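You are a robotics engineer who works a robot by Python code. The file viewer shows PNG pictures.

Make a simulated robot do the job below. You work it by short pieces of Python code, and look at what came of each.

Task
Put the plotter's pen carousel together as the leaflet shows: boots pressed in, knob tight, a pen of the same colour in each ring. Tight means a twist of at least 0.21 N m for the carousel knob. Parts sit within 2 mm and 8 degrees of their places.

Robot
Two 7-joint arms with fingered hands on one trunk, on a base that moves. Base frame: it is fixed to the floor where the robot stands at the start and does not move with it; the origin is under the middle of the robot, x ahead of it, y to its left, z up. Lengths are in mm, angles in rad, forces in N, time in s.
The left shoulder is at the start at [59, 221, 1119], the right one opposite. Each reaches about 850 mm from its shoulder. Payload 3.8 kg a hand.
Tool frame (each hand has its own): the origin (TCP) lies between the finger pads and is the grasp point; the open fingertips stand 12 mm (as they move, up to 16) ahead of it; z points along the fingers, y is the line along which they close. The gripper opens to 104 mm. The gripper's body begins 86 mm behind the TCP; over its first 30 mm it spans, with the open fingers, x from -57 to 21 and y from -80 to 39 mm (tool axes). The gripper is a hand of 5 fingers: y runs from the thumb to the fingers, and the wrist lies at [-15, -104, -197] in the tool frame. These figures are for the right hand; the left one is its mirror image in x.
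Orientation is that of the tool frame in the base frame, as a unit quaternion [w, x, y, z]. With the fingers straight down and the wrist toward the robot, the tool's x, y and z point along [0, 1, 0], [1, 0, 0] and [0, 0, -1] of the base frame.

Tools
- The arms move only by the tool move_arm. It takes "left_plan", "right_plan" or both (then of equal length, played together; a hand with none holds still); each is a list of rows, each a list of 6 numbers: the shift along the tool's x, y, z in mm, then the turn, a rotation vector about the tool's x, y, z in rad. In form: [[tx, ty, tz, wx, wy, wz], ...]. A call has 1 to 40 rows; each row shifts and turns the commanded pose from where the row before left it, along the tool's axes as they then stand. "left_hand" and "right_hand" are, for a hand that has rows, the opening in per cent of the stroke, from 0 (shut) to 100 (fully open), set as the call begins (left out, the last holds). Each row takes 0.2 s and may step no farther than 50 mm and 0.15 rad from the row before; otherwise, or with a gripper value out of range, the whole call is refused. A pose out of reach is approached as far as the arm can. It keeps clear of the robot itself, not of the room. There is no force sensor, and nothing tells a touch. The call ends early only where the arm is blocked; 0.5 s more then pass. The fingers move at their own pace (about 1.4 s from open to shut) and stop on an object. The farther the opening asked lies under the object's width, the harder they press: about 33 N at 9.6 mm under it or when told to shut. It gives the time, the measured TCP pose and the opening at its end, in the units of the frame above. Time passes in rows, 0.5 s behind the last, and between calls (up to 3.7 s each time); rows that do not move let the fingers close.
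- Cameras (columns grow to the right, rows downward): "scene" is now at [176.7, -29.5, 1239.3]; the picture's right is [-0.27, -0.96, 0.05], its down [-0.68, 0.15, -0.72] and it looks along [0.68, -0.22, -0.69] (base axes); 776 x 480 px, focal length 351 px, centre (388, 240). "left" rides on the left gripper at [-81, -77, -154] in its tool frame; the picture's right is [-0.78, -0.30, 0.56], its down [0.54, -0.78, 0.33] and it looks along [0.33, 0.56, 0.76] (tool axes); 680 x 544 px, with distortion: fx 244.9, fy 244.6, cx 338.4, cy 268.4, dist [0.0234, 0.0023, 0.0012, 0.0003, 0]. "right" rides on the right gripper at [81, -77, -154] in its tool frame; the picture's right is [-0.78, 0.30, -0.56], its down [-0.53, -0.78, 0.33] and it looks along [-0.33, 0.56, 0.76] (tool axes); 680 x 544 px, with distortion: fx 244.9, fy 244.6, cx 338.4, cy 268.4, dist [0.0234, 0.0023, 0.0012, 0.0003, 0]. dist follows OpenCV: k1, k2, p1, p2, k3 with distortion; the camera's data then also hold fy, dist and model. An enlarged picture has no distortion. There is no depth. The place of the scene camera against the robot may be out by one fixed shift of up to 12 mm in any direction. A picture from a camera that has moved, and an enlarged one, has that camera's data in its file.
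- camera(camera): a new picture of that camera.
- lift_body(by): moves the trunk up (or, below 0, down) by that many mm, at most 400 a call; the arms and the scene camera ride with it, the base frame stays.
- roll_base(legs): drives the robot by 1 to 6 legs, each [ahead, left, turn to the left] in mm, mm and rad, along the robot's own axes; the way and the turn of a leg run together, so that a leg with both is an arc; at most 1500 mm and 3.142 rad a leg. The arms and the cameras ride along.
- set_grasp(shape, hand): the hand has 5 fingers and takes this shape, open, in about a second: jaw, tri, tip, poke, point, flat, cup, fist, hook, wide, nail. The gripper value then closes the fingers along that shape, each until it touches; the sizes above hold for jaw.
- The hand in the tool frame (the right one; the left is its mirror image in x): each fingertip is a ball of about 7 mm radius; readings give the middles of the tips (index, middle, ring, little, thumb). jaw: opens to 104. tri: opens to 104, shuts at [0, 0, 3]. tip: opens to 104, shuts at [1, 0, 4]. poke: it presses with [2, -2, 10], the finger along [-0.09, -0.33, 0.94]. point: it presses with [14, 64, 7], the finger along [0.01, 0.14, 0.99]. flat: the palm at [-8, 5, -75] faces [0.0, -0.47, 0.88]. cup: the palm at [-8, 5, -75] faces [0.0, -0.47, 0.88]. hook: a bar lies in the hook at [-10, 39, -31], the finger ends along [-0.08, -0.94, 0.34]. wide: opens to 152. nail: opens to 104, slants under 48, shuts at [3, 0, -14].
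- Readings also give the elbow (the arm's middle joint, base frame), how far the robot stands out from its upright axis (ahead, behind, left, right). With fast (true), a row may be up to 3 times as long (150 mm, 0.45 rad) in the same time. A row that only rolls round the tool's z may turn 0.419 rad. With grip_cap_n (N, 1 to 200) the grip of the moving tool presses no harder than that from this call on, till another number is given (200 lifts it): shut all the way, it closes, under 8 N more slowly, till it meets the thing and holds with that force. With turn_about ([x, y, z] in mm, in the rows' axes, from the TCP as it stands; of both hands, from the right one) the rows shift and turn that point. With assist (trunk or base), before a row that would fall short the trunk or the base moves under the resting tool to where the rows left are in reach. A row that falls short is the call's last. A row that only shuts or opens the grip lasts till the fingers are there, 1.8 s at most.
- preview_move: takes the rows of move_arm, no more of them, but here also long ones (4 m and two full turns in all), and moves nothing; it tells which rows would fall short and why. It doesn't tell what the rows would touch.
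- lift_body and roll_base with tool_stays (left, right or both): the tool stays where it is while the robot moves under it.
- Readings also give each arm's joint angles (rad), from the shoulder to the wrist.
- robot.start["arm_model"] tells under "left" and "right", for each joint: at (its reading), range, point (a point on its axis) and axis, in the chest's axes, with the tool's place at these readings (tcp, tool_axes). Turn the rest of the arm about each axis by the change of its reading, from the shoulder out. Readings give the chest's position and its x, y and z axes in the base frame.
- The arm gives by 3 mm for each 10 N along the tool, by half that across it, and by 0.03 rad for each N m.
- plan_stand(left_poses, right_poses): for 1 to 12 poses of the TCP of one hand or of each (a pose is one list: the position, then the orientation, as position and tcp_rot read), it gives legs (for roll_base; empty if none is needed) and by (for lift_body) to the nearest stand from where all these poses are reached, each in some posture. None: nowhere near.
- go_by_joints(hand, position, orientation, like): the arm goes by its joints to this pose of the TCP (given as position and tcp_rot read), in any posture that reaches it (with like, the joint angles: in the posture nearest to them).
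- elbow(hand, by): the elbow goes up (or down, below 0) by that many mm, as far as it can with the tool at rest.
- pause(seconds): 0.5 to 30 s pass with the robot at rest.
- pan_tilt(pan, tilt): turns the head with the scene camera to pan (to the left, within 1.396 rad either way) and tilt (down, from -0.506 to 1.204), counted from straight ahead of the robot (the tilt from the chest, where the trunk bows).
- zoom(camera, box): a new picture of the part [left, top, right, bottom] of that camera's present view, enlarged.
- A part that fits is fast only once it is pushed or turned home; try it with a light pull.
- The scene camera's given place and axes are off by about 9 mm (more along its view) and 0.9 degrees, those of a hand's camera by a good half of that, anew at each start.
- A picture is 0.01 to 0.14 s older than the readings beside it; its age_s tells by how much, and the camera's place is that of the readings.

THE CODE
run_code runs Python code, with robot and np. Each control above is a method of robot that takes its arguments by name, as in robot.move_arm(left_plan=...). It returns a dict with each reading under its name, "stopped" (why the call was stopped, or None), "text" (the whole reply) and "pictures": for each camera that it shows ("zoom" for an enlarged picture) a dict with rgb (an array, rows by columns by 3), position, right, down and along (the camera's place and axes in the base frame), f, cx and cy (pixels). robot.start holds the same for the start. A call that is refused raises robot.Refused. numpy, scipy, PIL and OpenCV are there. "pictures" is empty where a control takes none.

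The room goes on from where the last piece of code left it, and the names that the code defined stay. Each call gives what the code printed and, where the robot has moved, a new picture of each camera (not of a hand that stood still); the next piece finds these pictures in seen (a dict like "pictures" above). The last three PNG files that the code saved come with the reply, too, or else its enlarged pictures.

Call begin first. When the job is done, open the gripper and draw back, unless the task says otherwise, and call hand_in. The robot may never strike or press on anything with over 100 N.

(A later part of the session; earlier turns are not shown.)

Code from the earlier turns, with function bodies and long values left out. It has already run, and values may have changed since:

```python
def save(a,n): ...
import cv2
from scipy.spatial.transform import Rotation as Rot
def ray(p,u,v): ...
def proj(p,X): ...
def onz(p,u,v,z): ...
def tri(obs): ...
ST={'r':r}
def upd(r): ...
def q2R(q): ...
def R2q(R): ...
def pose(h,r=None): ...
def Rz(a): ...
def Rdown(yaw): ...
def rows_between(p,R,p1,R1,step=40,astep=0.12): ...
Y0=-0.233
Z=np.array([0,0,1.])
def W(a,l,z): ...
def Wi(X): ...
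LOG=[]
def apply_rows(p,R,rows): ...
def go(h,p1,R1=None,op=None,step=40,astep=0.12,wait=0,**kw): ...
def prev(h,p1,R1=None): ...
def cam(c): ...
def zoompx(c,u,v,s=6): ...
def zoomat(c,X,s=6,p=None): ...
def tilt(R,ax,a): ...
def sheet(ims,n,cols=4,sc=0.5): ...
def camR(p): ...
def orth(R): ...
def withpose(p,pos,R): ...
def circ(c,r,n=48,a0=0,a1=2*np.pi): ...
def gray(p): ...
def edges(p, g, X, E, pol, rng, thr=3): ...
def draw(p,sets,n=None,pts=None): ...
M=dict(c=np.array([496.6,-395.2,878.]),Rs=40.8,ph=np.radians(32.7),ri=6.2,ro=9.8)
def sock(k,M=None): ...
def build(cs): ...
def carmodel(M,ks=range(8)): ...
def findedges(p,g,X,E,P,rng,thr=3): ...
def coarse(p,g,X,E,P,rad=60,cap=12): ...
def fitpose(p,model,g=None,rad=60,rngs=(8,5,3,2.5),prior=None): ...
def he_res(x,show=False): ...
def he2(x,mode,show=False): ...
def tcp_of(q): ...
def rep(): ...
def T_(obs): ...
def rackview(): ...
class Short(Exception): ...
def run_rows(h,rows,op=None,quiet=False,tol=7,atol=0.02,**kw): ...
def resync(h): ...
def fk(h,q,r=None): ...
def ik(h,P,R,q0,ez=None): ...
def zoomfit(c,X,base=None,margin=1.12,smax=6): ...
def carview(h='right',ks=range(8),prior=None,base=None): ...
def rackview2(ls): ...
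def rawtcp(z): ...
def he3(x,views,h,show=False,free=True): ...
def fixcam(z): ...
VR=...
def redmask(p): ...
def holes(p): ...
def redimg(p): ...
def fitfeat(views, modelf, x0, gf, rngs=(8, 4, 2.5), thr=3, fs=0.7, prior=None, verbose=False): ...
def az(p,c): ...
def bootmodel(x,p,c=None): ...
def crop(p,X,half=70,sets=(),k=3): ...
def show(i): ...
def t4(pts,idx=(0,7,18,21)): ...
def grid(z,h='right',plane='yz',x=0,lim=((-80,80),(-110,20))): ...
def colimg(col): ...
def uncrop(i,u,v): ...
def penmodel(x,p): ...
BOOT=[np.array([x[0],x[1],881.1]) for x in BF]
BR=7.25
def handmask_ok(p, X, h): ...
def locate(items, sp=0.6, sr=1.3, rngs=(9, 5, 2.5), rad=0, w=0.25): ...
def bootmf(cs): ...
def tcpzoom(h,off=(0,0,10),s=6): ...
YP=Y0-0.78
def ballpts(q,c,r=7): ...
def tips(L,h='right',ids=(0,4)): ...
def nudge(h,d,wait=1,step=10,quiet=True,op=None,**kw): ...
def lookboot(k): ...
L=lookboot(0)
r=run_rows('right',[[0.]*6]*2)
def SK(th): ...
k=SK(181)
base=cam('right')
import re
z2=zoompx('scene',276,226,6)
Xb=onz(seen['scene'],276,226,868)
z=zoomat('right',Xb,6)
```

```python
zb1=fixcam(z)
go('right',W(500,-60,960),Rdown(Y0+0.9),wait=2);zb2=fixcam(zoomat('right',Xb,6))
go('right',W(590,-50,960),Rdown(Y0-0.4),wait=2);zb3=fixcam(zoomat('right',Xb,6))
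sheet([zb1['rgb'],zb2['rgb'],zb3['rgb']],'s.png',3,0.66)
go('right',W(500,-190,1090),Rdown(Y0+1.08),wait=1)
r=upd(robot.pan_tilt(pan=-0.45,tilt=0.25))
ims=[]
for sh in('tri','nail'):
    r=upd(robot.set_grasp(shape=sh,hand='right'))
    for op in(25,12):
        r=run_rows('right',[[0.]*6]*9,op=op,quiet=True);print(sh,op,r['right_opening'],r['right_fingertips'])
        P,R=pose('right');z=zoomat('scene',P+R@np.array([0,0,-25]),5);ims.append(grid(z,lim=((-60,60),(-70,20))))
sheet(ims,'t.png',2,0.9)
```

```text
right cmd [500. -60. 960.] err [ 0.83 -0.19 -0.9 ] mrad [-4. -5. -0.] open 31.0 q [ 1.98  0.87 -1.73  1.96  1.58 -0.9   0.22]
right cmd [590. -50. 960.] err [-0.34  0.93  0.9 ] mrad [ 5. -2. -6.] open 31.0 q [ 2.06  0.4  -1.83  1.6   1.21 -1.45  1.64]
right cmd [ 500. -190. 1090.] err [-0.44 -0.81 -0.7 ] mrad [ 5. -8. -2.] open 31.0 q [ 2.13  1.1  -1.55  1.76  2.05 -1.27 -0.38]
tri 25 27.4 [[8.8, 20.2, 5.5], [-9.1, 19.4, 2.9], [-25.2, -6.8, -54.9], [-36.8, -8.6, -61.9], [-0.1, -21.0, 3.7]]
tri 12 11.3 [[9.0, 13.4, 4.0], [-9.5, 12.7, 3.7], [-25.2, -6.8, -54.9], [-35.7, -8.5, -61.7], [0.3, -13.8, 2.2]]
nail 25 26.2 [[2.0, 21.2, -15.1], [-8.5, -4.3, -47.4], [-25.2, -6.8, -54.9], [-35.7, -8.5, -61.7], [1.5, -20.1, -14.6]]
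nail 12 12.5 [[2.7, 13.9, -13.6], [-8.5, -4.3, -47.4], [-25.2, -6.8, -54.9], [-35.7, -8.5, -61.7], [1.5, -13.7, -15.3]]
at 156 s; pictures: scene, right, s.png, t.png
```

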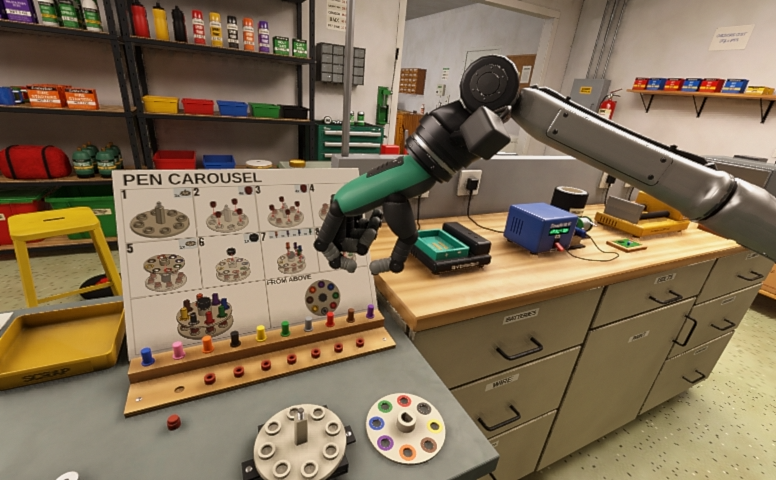

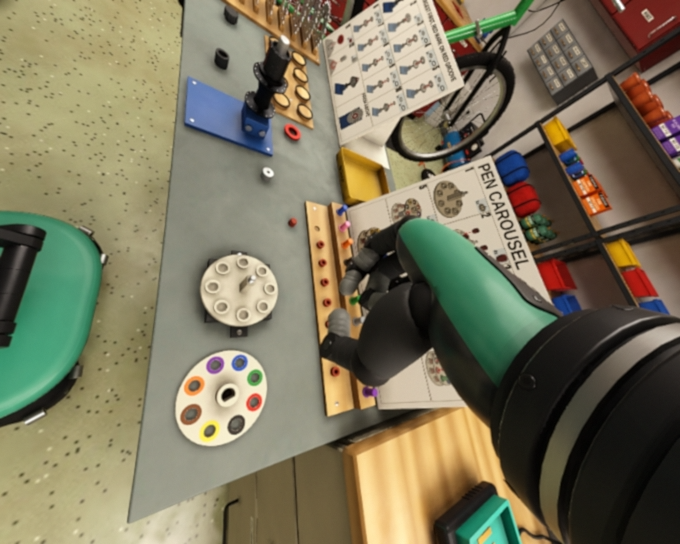

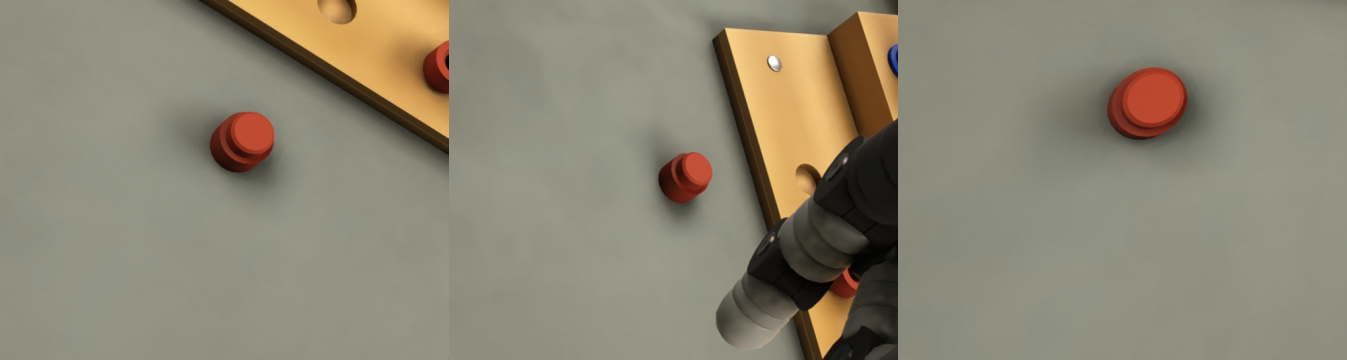

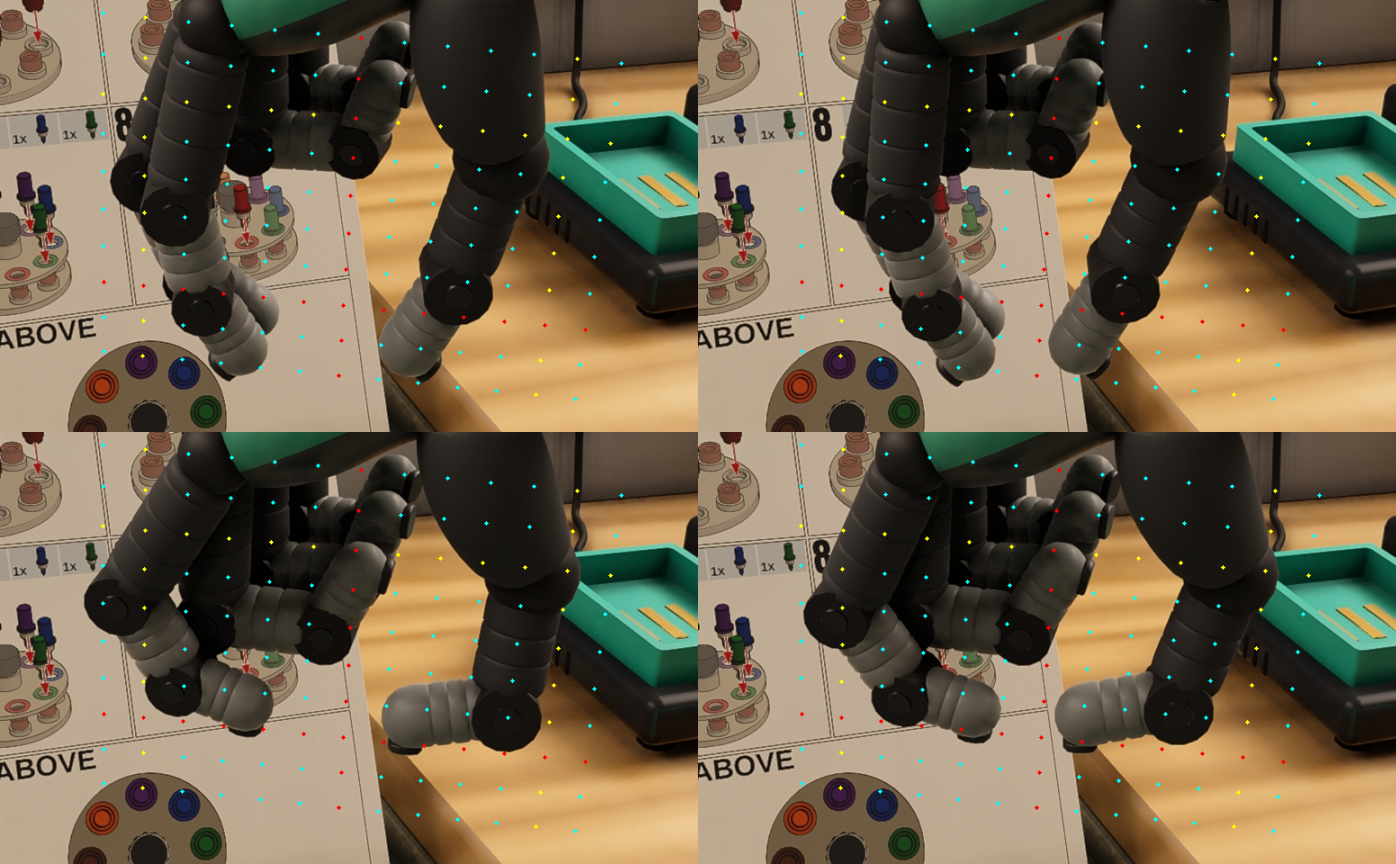

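```python
X,e=tri([(zb1,252/.66,132/.66),(zb2,(697-449)/.66,167/.66),(zb3,(1153-898)/.66,99/.66)]);print(Wi(X),e)
def invmodel(x,p):
    a0=az(p,x[:3])
    return build([([x[0],x[1],x[2]-0.7],x[3],1,24,a0-0.9,a0+0.9),([x[0],x[1],x[4]],BR,1,24,a0+np.pi-1.3,a0+np.pi+1.3)])
x,md,n,O=fitfeat([zb1,zb2,zb3],invmodel,[X[0],X[1],X[2],5.8,X[2]-14],redimg,rngs=(10,5,2.5),prior=np.array([3,3,.5,1,2]));print(Wi(x[:3]),x[3:],md,n);IB=x
sheet([crop(p,x[:3]-6*Z,75,[invmodel(x,p)[0],circ(x[:3],5,20)[0]],3) for p in(zb1,zb2,zb3)],'s.png',3,1)
r=upd(robot.set_grasp(shape='tri',hand='right'))
r=upd(robot.pan_tilt(pan=-0.2,tilt=0.65))
go('right',np.r_[x[:2],960],Rdown(Y0+0.5),op=22,wait=1)
go('right',np.r_[x[:2],895],step=15,wait=2)
z=tcpzoom('right',(0,0,15),6);save(z['rgb'],'t.png')
```

```text
[576.95  26.3  873.44] [0.32 0.31 0.5 ]
[577.3   26.02 875.04] [  4.96 859.88] 0.31808803365244387 102
right cmd [577.3   26.02 960.  ] err [-3.73  0.12  2.2 ] mrad [ 1.  2. -3.] open 22.2 q [ 2.04  0.44 -1.81  1.62  1.38 -0.95  0.81]
right cmd [577.3   26.02 895.  ] err [ 0.02 -0.53 -1.2 ] mrad [ 1.  2. -3.] open 25.6 q [ 1.94  0.43 -1.88  1.61  1.25 -0.85  0.88]
at 163 s; pictures: scene, right, s.png, t.png
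```

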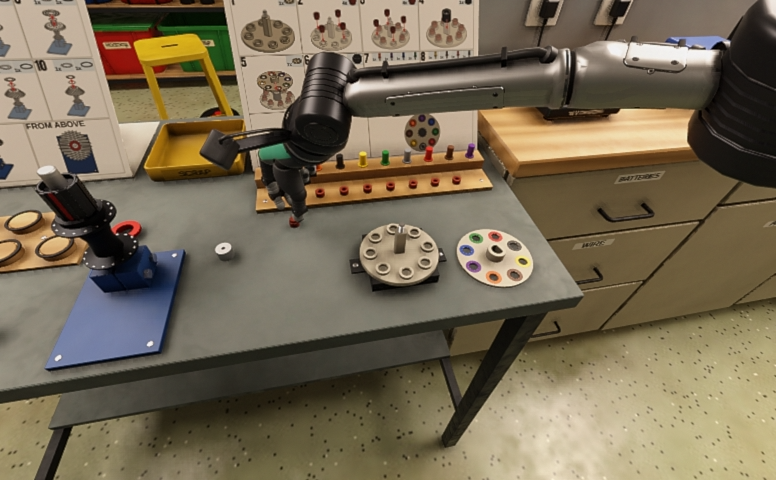

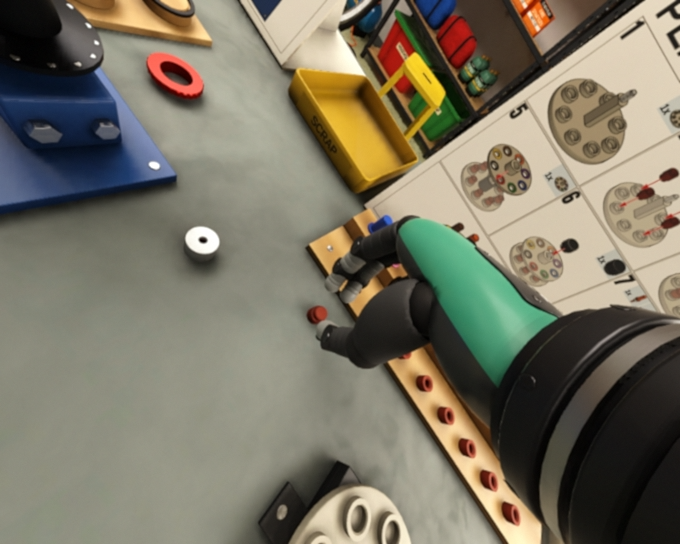

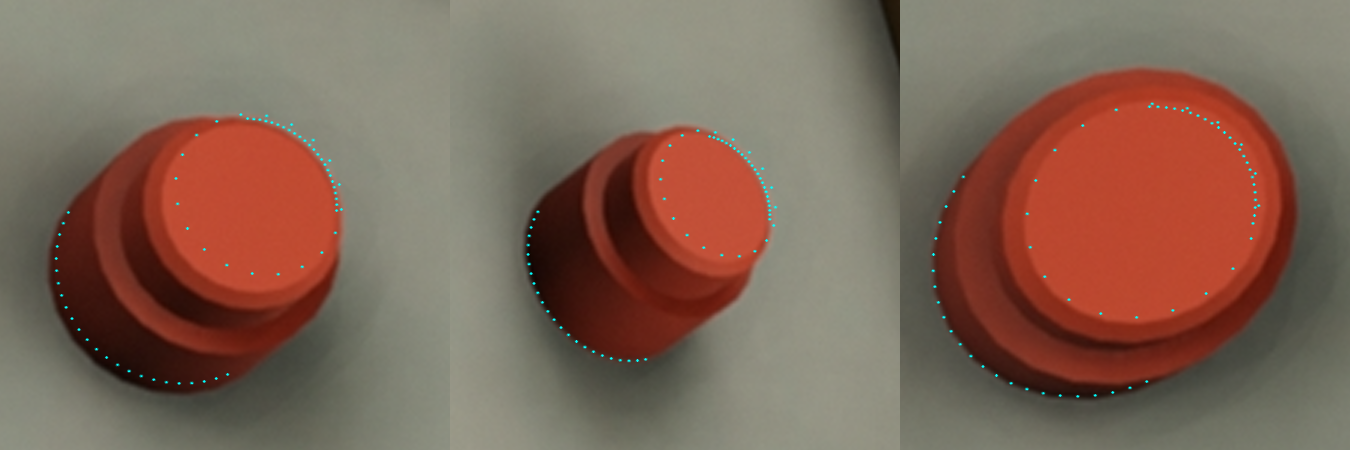

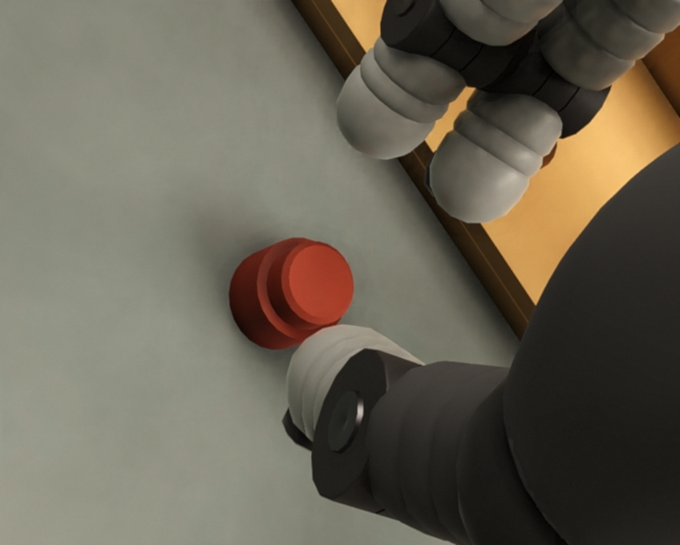

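```python
ZT=860.0
IBc=np.array([IB[0],IB[1],874.]);IBc[:2]=(IBc[:2]+X[:2])/2
def invmf(c):
    def mf(p):
        a0=az(p,c)
        return build([([c[0],c[1],c[2]-0.7],5.9,1,20,a0-0.7,a0+0.7),([c[0],c[1],c[2]-14],BR,1,24,a0+np.pi-1.3,a0+np.pi+1.3)])
    return mf
def lookinv(c):
    z=tcpzoom('right',(0,0,8),6);return locate([(z,invmf(c),redimg)],rad=20)
Rg=Rdown(Y0+1.45)
go('right',np.r_[IBc[:2]-2*Rg[:2,1],892],Rg,wait=2)
L=lookinv(IBc);print(L['P']-IBc,L['med'],L['inl'],L['n'])
tgt=np.r_[IBc[:2]-2*Rg[:2,1],876];nudge('right',tgt-L['P'])
L=lookinv(IBc);print(L['P']-tgt,L['med'],L['inl'],L['n'])
tgt[2]=870.5;nudge('right',tgt-L['P'])
L=lookinv(IBc);print(L['P']-tgt,L['med'],L['inl'],L['n'])
ims=[L['qs'][0]['rgb']]
r=run_rows('right',[[0.]*6],op=0,grip_cap_n=4);print(r['time_s'],r['right_fingertips'])
def st(): 
    r=ST['r'];t=r['right_fingertips'];print(r['time_s'],r['right_opening'],t[0],t[1],t[4])
run_rows('right',[[0.]*6]*3,quiet=True);st()
ims.append(tcpzoom('right',(0,0,8),6)['rgb'])
nudge('right',[0,0,5],step=2.5);st();ims.append(tcpzoom('right',(0,0,8),6)['rgb'])
for i in range(3):
    upd(robot.pause(seconds=4));st();ims.append(tcpzoom('right',(0,0,8),6)['rgb'])
sheet([i[100:450,180:530] for i in ims],'s.png',3,1.2)
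z2=zoomat('scene',IBc,6);save(z2['rgb'],'t.png')
```

```text
right cmd [576.88  24.18 892.  ] err [-0.52 -0.76 -0.3 ] mrad [ 0. -0. -2.] open 25.6 q [ 1.7   0.4  -1.6   1.24  1.96 -1.   -0.74]
[-1.06 -1.69 17.28] 0.37085884574332467 38 44
[-1.17  0.39  1.33] 1.1013339181654014 21 44
[ 0.1  -1.06  0.09] 0.6446001863227642 29 44
right cmd [578.51  23.97 869.89] err [-1.78 -0.36  1.91] mrad [ 0. -0. -4.] open 15.6 q [ 1.66  0.39 -1.6   1.22  1.95 -0.98 -0.75]
167.5 [[9.0, 17.6, 4.2], [-9.2, 9.0, 4.1], [-25.1, -6.6, -55.1], [-35.9, -7.1, -62.2], [0.5, -16.0, 2.9]]
168.7 8.2 [8.1, 15.1, 4.1] [-9.2, 2.8, 3.1] [0.1, -9.4, 1.7]
169.8 5.3 [9.0, 14.9, 4.5] [-8.7, 1.6, 3.3] [0.1, -9.4, 1.7]
173.8 1.8 [8.9, 13.9, 5.2] [-8.5, -0.2, 2.8] [0.3, -9.1, 2.4]
177.8 1.8 [8.9, 13.9, 5.2] [-8.5, -0.2, 2.8] [0.3, -9.1, 2.4]
181.8 1.8 [8.9, 13.9, 5.2] [-8.5, -0.2, 2.8] [0.3, -9.1, 2.4]
at 182 s; pictures: scene, right, s.png, t.png
```

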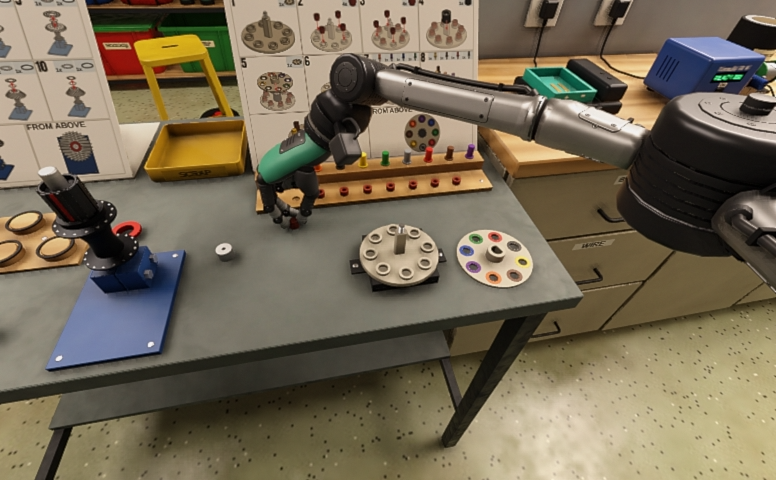

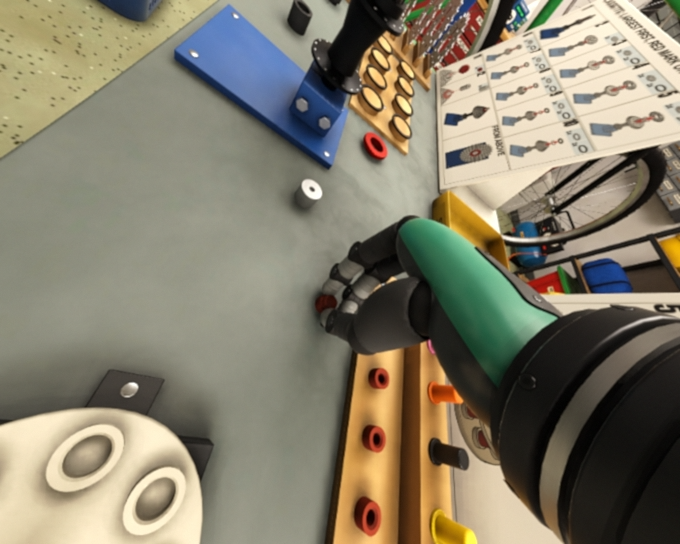

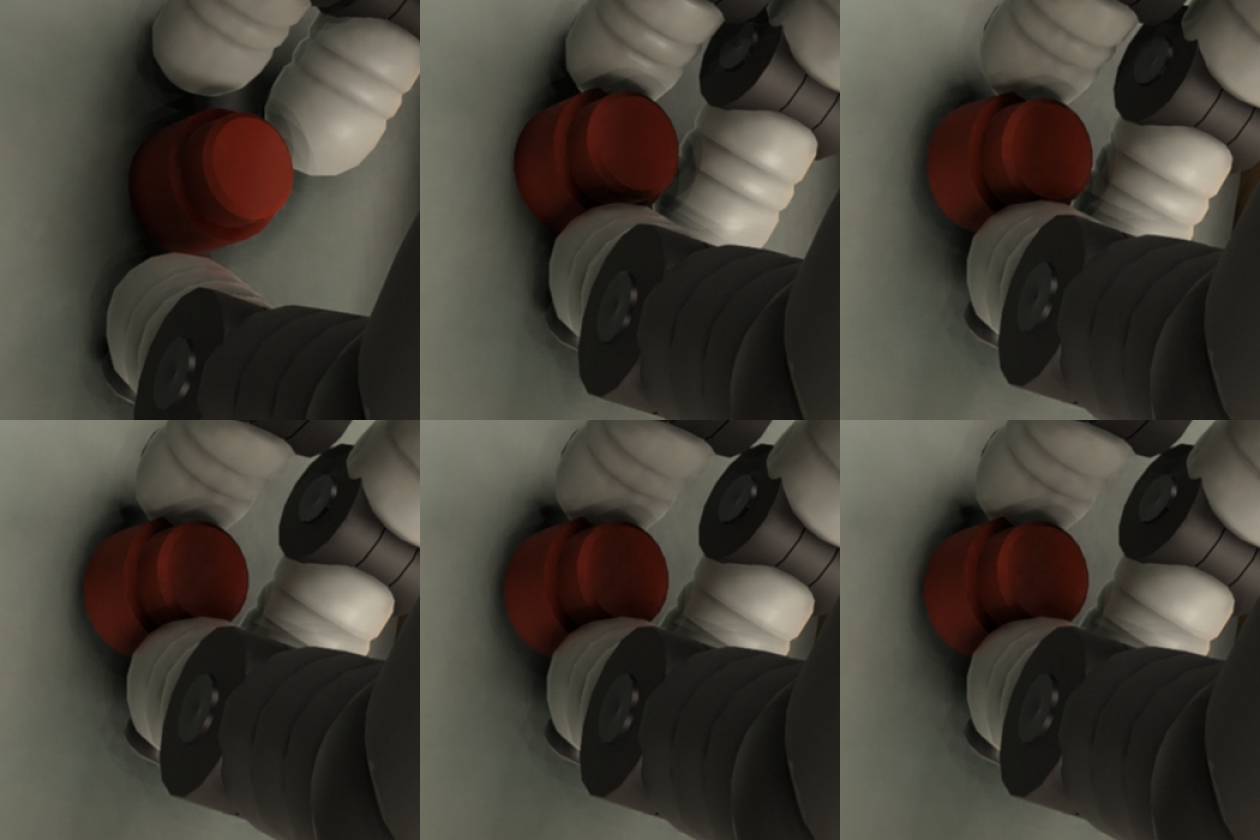

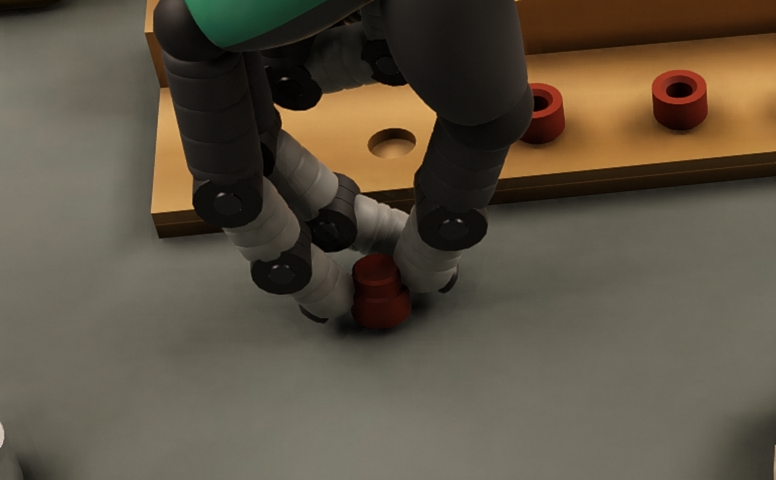

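```python
print(pose('right')[0])
nudge('right',[0,0,6],step=2.5);st();print(pose('right')[0])
z=tcpzoom('right',(0,0,8),6);z2=zoomat('scene',IBc,6)
a_=cv2.resize(z['rgb'][130:400,200:470],None,fx=2.5,fy=2.5,interpolation=cv2.INTER_CUBIC);b_=cv2.resize(z2['rgb'][130:400,250:520],None,fx=2.5,fy=2.5,interpolation=cv2.INTER_CUBIC)
gam=lambda a,g=0.6:(255*(a/255.)**g).astype(np.uint8)
sheet([gam(a_),gam(b_)],'s.png',2,1)
```

```text
[ 614.3 -280.6  875.6]
182.8 1.8 [8.9, 13.9, 5.2] [-8.5, -0.2, 2.8] [0.3, -9.1, 2.4]
[ 616.3 -280.4  881.9]
at 183 s; pictures: scene, right, s.png
```

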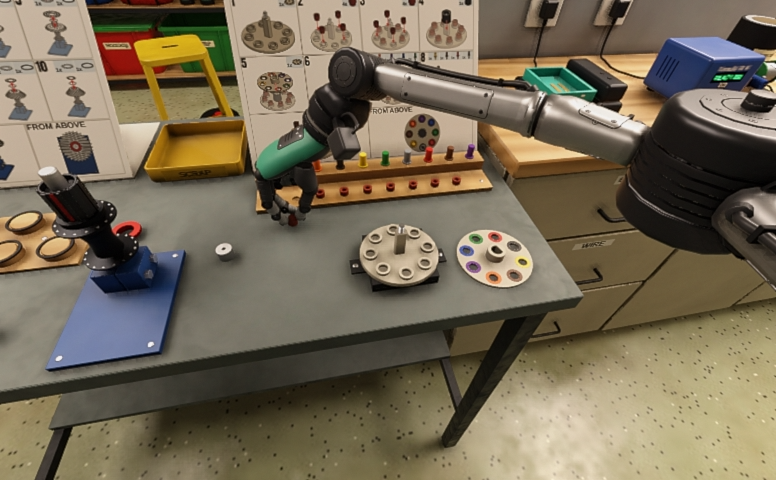

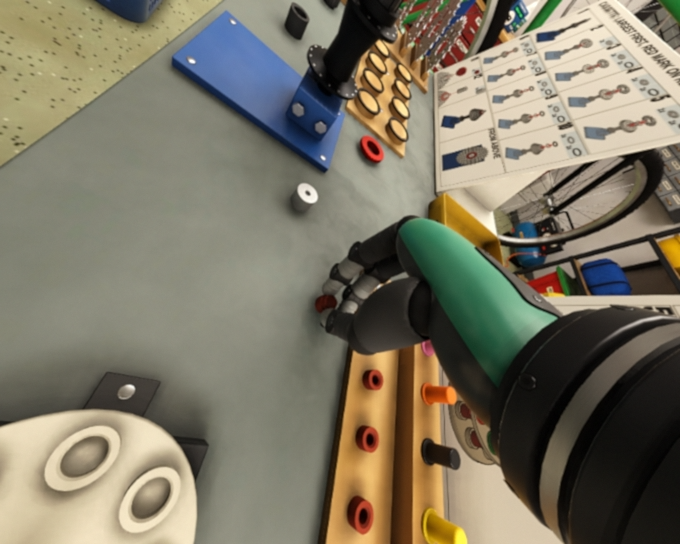

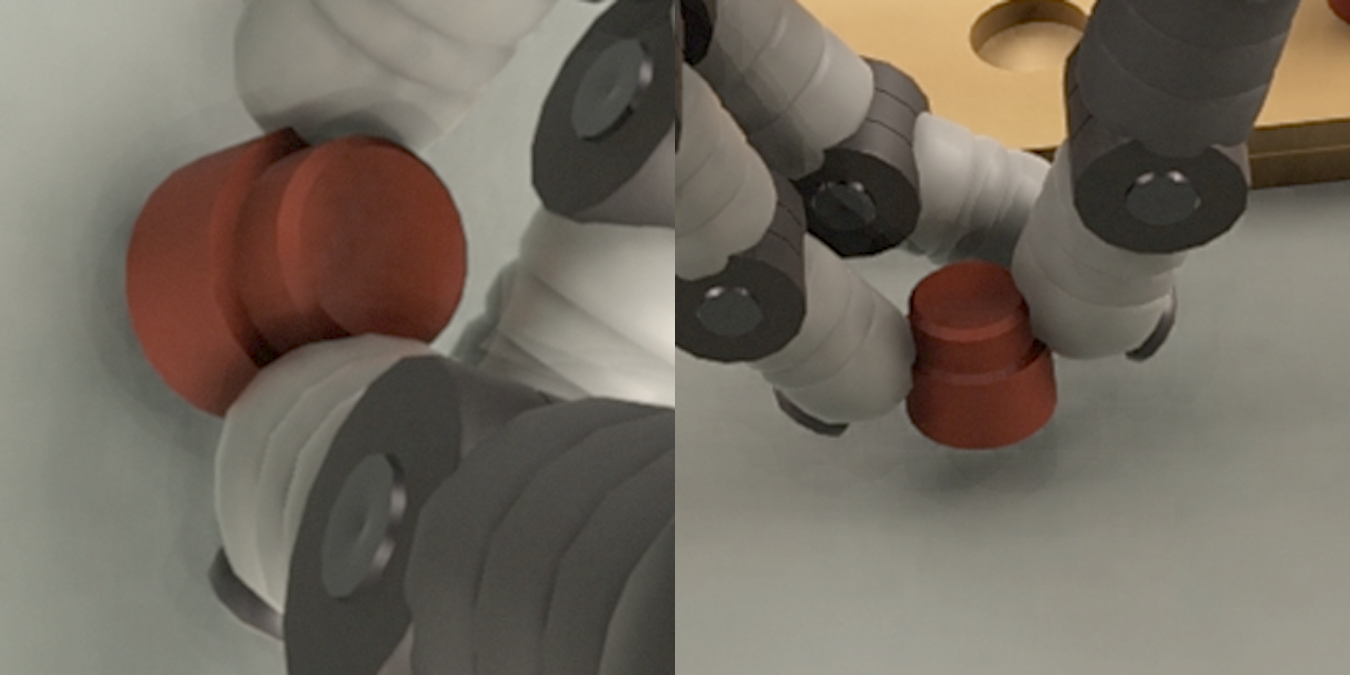

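```python
nudge('right',[0,0,-8.5],step=2.5);print(pose('right')[0])
run_rows('right',[[0.]*6]*8,op=22,quiet=True);st()
nudge('right',[0,0,25],step=8)
z=tcpzoom('right',(0,0,20),6);save(z['rgb'],'s.png')
nudge('right',[0,0,45],step=25)
r=upd(robot.set_grasp(shape='tip',hand='right'))
run_rows('right',[[0.]*6]*8,op=22,quiet=True);st()
z2=zoomat('scene',IBc,6);save(z2['rgb'],'t.png')
```

```text
[ 615.7 -280.1  872.6]
186.5 24.4 [8.5, 18.6, 4.0] [-9.2, 18.5, 3.6] [0.7, -19.1, 2.8]
192.7 21.6 [0.1, 18.8, 4.5] [-8.7, -3.9, -46.6] [-0.3, -20.0, 3.0]
at 193 s; pictures: scene, right, s.png, t.png
```

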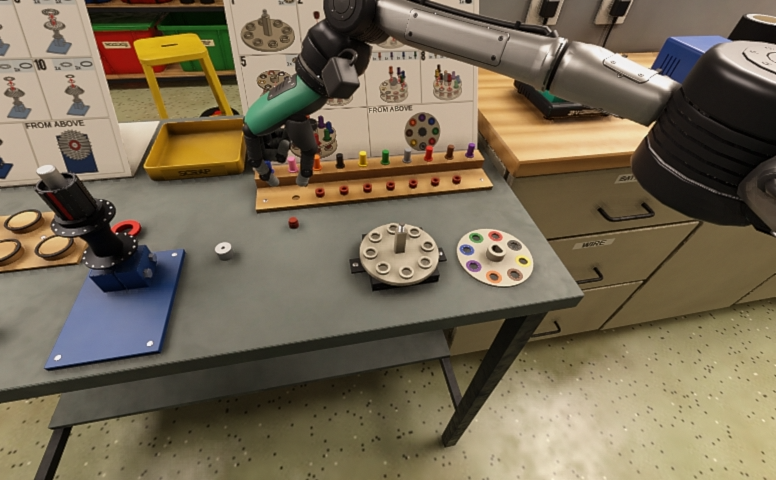

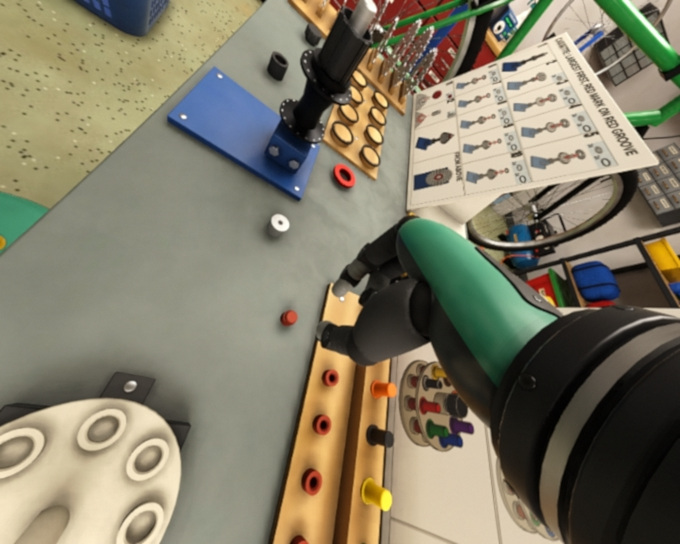

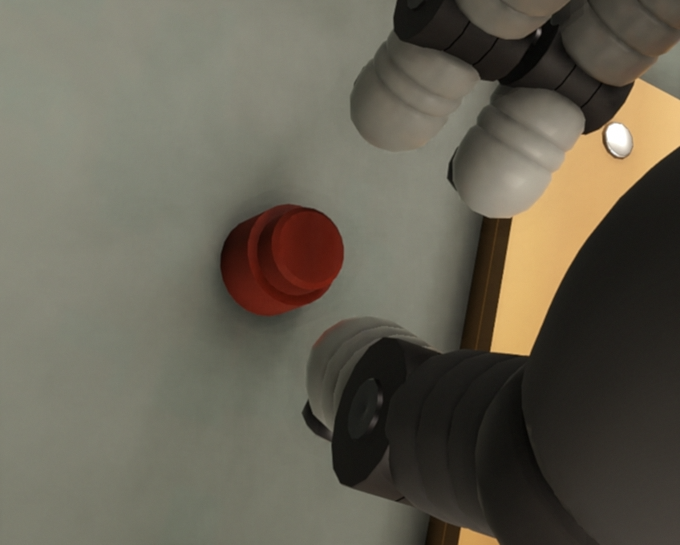

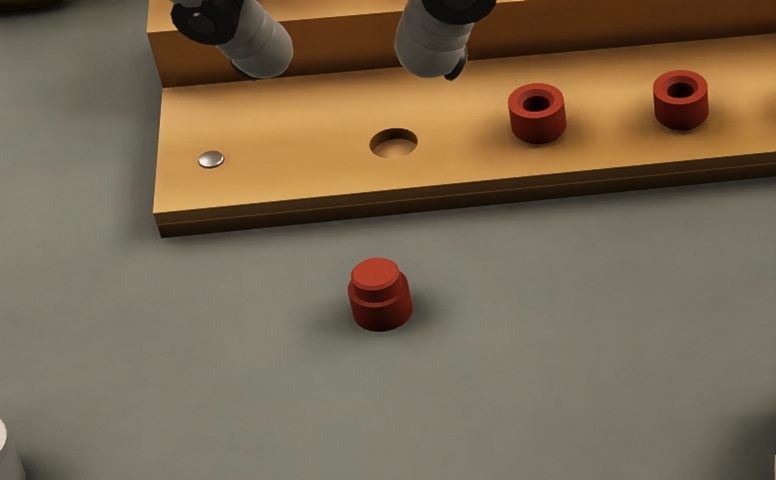

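```python
def Rx(a): return Rot.from_rotvec([a,0,0]).as_matrix()
def Ry(a): return Rot.from_rotvec([0,a,0]).as_matrix()
PITCH=Rx(-0.05)
PIN=np.array([0.5,-0.5,3.3])   # middle between the two balls, tool frame
def findinv(c):
    z=fixcam(tcpzoom('right',(0,0,12),6));X,E,P=invmf(c)(z);_,dx,dy=coarse(z,redimg(z),X,E,P,60)
    u=proj(z,c);c=onz(z,u[0]+dx,u[1]+dy,c[2])
    x,md,n,O=fitfeat([z],lambda x,p:invmf(np.r_[x,c[2]])(p),c[:2],redimg,rngs=(6,3));return np.r_[x,c[2]],z
Rg=Rdown(Y0+1.45)@PITCH
go('right',np.r_[IBc[:2]+[-3,0],892],Rg,step=20,wait=2)
IBc,z=findinv(IBc);print(Wi(IBc))
def pinpos(L): return L['P']+L['R']@PIN
def servo(look,tgt,tol=0.4,n=4,h='right',zfree=True):
    for i in range(n):
        L=look();e=tgt-pinpos(L)
        print('   e',e,L['med'].round(2),L['inl'],L['n'])
        if np.linalg.norm(e[:2])<tol and abs(e[2])<0.7: break
        nudge(h,e)
    return L
L=servo(lambda:lookinv(IBc),np.r_[IBc[:2],871],n=3)
L=servo(lambda:lookinv(IBc),np.r_[IBc[:2],866.3],n=2)
ims=[L['qs'][0]['rgb']]
r=run_rows('right',[[0.]*6],op=0,grip_cap_n=3);st()
run_rows('right',[[0.]*6]*5,quiet=True);st()
ims.append(tcpzoom('right',(0,0,8),6)['rgb'])
nudge('right',[0,0,5],step=2.5);st();ims.append(tcpzoom('right',(0,0,8),6)['rgb'])
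upd(robot.pause(seconds=5));st();ims.append(tcpzoom('right',(0,0,8),6)['rgb'])
sheet([gam(i[100:450,180:530]) for i in ims],'s.png',4,1)
z2=zoomat('scene',IBc,6);save(gam(z2['rgb']),'t.png')
```

```text
right cmd [574.21  25.47 892.  ] err [-0.53 -0.23 -1.6 ] mrad [ 1. -1. -6.] open 21.6 q [ 1.67  0.43 -1.57  1.27  1.97 -0.97 -0.75]
[573.31  26.62 874.  ]
   e [  0.29   1.31 -15.59] 0.45 42 44
   e [ 0.02  0.54 -1.3 ] 0.39 35 44
   e [ 0.77 -0.06  0.21] 0.31 36 41
   e [-0.26 -1.08 -4.44] 0.19 38 39
   e [ 1.03  1.58 -3.03] 0.44 35 44
right cmd [575.48  28.11 867.85] err [-0.85 -2.13  6.45] mrad [-4. -2. -7.] open 4.2 q [ 1.64  0.41 -1.57  1.25  1.95 -0.96 -0.77]
198.5 4.2 [1.4, 7.8, 4.7] [-9.2, -3.9, -49.9] [0.5, -16.8, 4.0]
199.7 4.2 [1.4, 7.8, 4.7] [-8.9, -4.1, -52.7] [0.5, -16.8, 4.0]
200.7 3.4 [1.8, 9.1, 5.1] [-8.9, -4.1, -52.7] [0.8, -14.3, 3.9]
205.7 3.9 [1.8, 9.1, 5.1] [-8.9, -4.1, -52.7] [1.4, -14.9, 4.2]
at 206 s; pictures: scene, right, s.png, t.png
```

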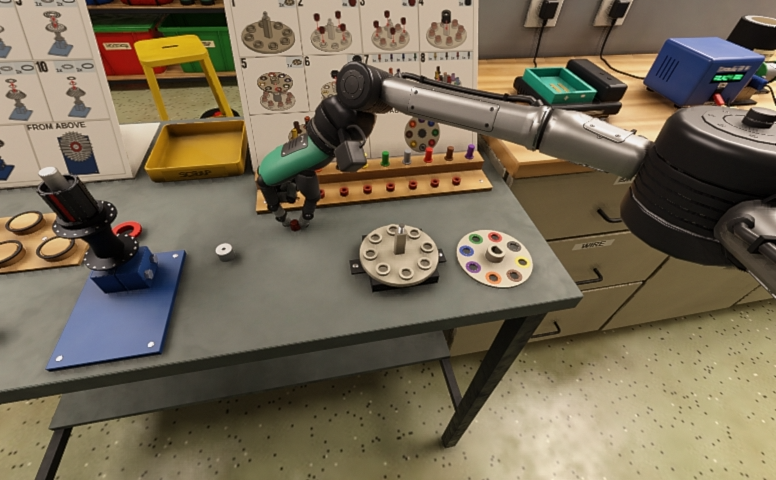

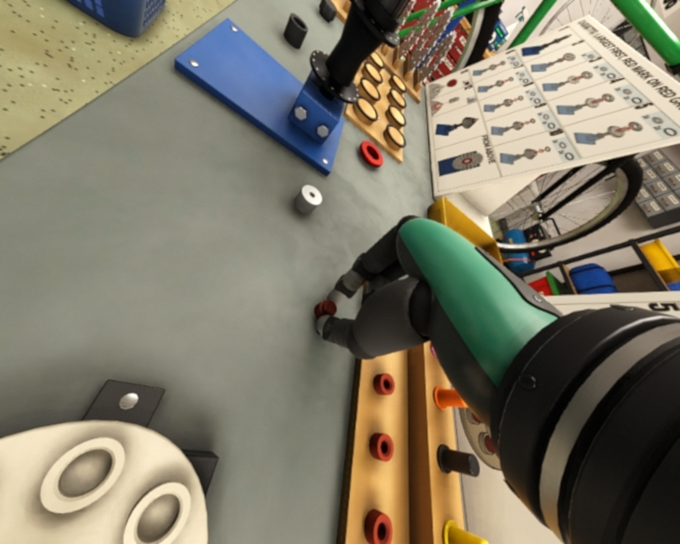

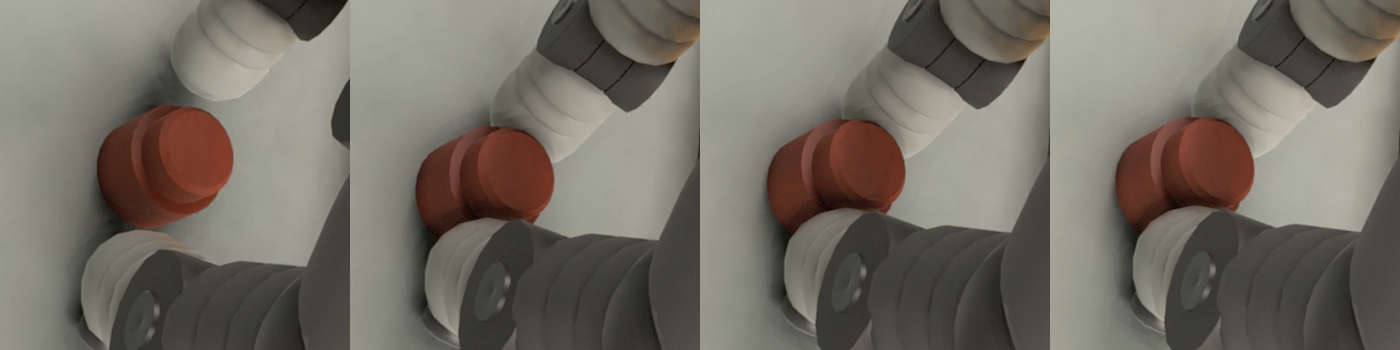

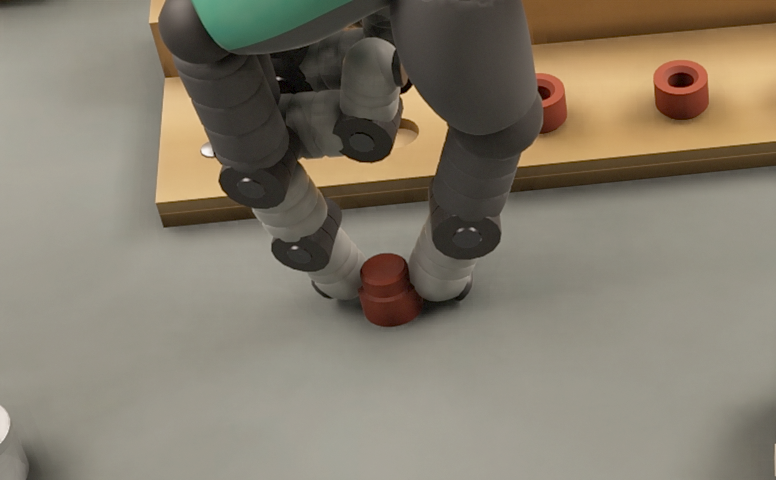

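```python
nudge('right',[0,0,6],step=2.5);st();print(pose('right')[0])
z=tcpzoom('right',(0,0,8),6);z2=zoomat('scene',IBc,6)
a_=cv2.resize(z['rgb'][130:400,200:470],None,fx=2.5,fy=2.5,interpolation=cv2.INTER_CUBIC);b_=cv2.resize(z2['rgb'][130:400,250:520],None,fx=2.5,fy=2.5,interpolation=cv2.INTER_CUBIC)
sheet([gam(a_),gam(b_)],'s.png',2,1)
Xc=W(606,84,866)
sheet([gam(crop(VR[i],Xc,70,[],3)) for i in(0,3,9,15,18)]+[gam(crop(VR[2],W(614,-300,866),70,[],3))],'t.png',3,1)
```

```text
206.7 3.8 [1.8, 9.1, 5.1] [-8.9, -4.1, -52.7] [-0.4, -15.9, 4.4]
[ 612.9 -277.4  878.5]
at 207 s; pictures: scene, right, s.png, t.png
```

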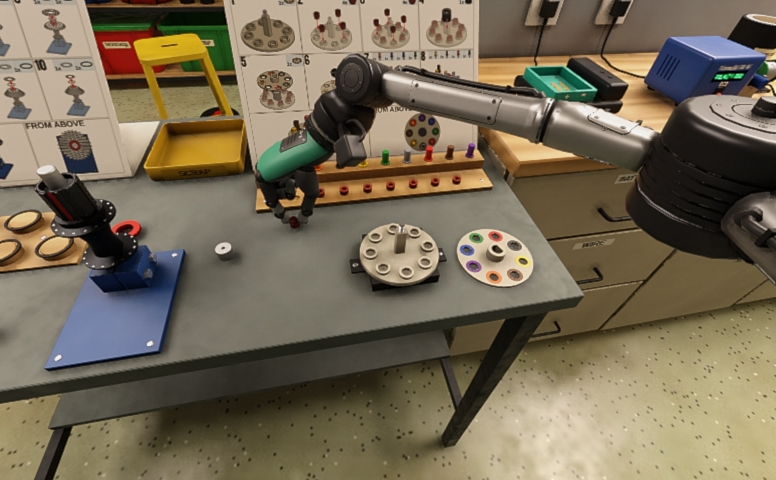

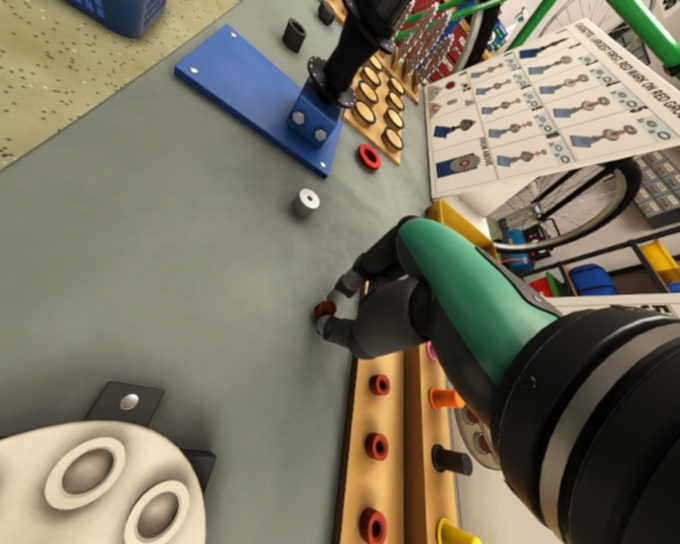

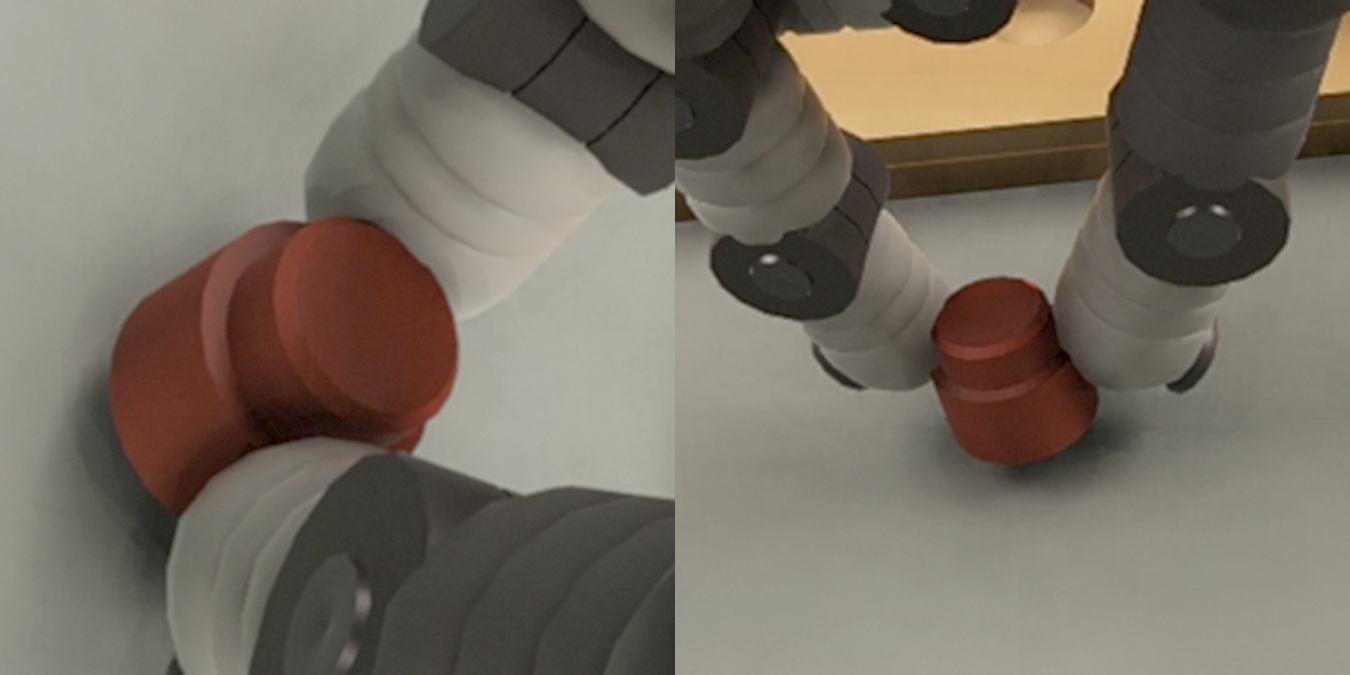

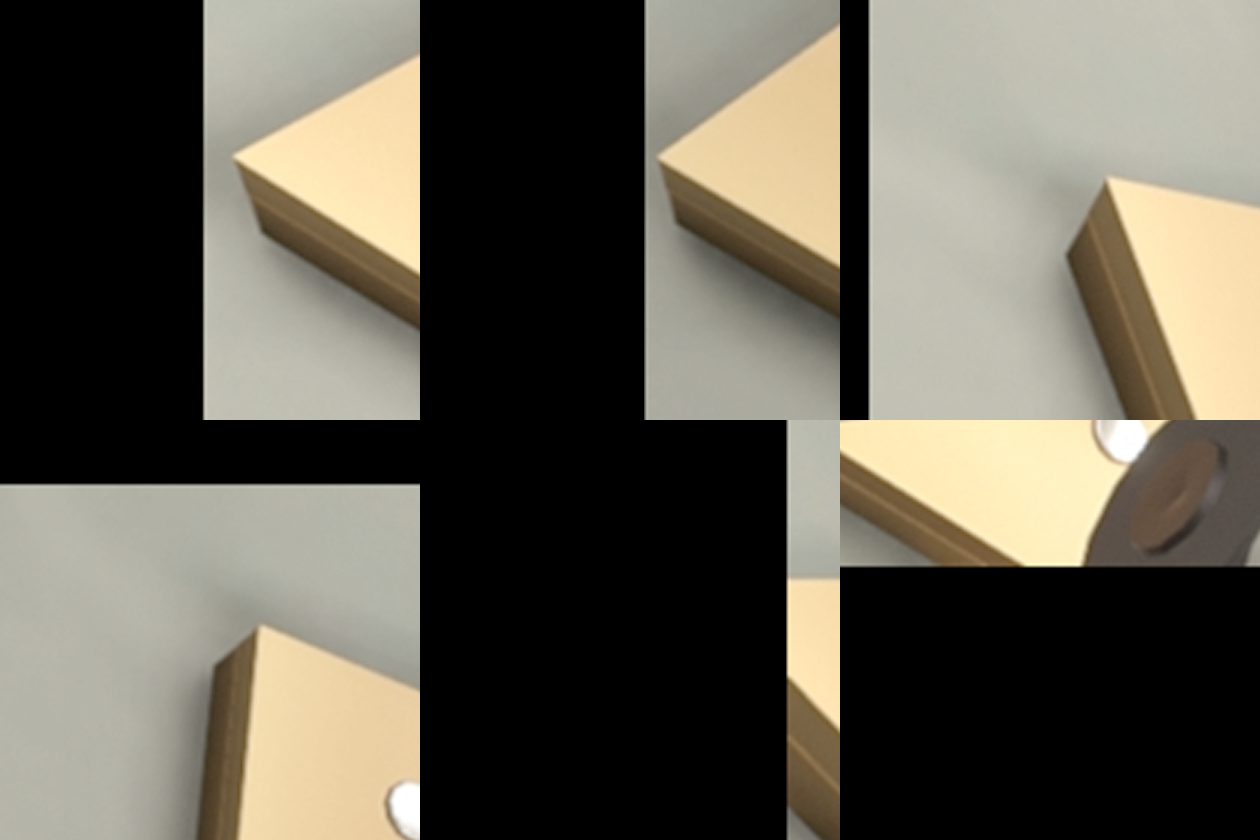

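```python
def unc(i,k,u,v):
    p=VR[i];c=proj(p,Xc);return (p,c[0]+((u%420)-210)/3,c[1]+((v%420)-210)/3)
X1,e=tri([unc(0,0,233,157),unc(3,1,657,157),unc(9,2,1108,177),unc(15,3,260,625)]);print(Wi(X1),e)
X2,e=tri([unc(0,0,262,235),unc(3,1,675,221),unc(9,2,1066,256),unc(15,3,213,666)]);print(Wi(X2),e)
nudge('right',[0,0,-3],step=2.5);print(pose('right')[0])
run_rows('right',[[0.]*6]*8,op=22,quiet=True);st()
nudge('right',[0,0,25],step=8)
z=tcpzoom('right',(0,0,20),6);save(z['rgb'],'s.png')
nudge('right',[0,0,60],step=30)
go('right',W(500,-190,1090),Rdown(Y0+1.08),wait=1)
r=upd(robot.pan_tilt(pan=-0.45,tilt=0.25))
ims=[]
for sh,op in(('jaw',12),('tip',12),('nail',12),('wide',8)):
    r=upd(robot.set_grasp(shape=sh,hand='right'))
    r=run_rows('right',[[0.]*6]*9,op=op,quiet=True,grip_cap_n=10);print(sh,op,r['right_opening'],r['right_fingertips'])
    P,R=pose('right');z=zoomat('scene',P+R@np.array([0,0,-15]),6);ims.append(gam(z['rgb']))
sheet(ims,'t.png',2,0.9)
```

```text
[608.61  82.99 871.51] [0.07 0.14 0.12 0.15]
[609.02  83.25 862.12] [0.12 0.22 0.16 0.24]
[ 612.8 -275.4  875.6]
210.0 24.2 [0.2, 18.5, 3.8] [-8.6, -3.7, -48.0] [-0.3, -19.9, 2.6]
right cmd [ 500. -190. 1090.] err [-0.81  1.16  1.  ] mrad [-3. -1. -2.] open 24.2 q [ 2.05  1.09 -1.48  1.76  2.01 -1.3  -0.35]
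jaw 12 11.4 [[6.6, 12.9, 3.6], [-11.1, 13.2, 4.3], [-28.1, 13.9, -0.1], [-42.8, 16.4, -11.8], [0.3, -13.7, 3.0]]
tip 12 12.0 [[0.1, 13.4, 4.2], [-8.3, -3.4, -46.8], [-25.2, -7.0, -56.1], [-36.8, -7.3, -62.1], [-0.2, -13.6, 3.0]]
nail 12 13.1 [[3.3, 13.7, -14.5], [-9.3, -4.5, -47.7], [-25.2, -7.0, -56.1], [-36.7, -8.3, -61.0], [2.3, -13.9, -13.6]]
wide 8 13.0 [[6.2, 12.6, 4.7], [-10.9, 12.6, 4.6], [-26.6, 13.9, 0.6], [-43.2, 16.0, -12.4], [-1.0, -15.1, 2.9]]
at 235 s; pictures: scene, right, s.png, t.png
```

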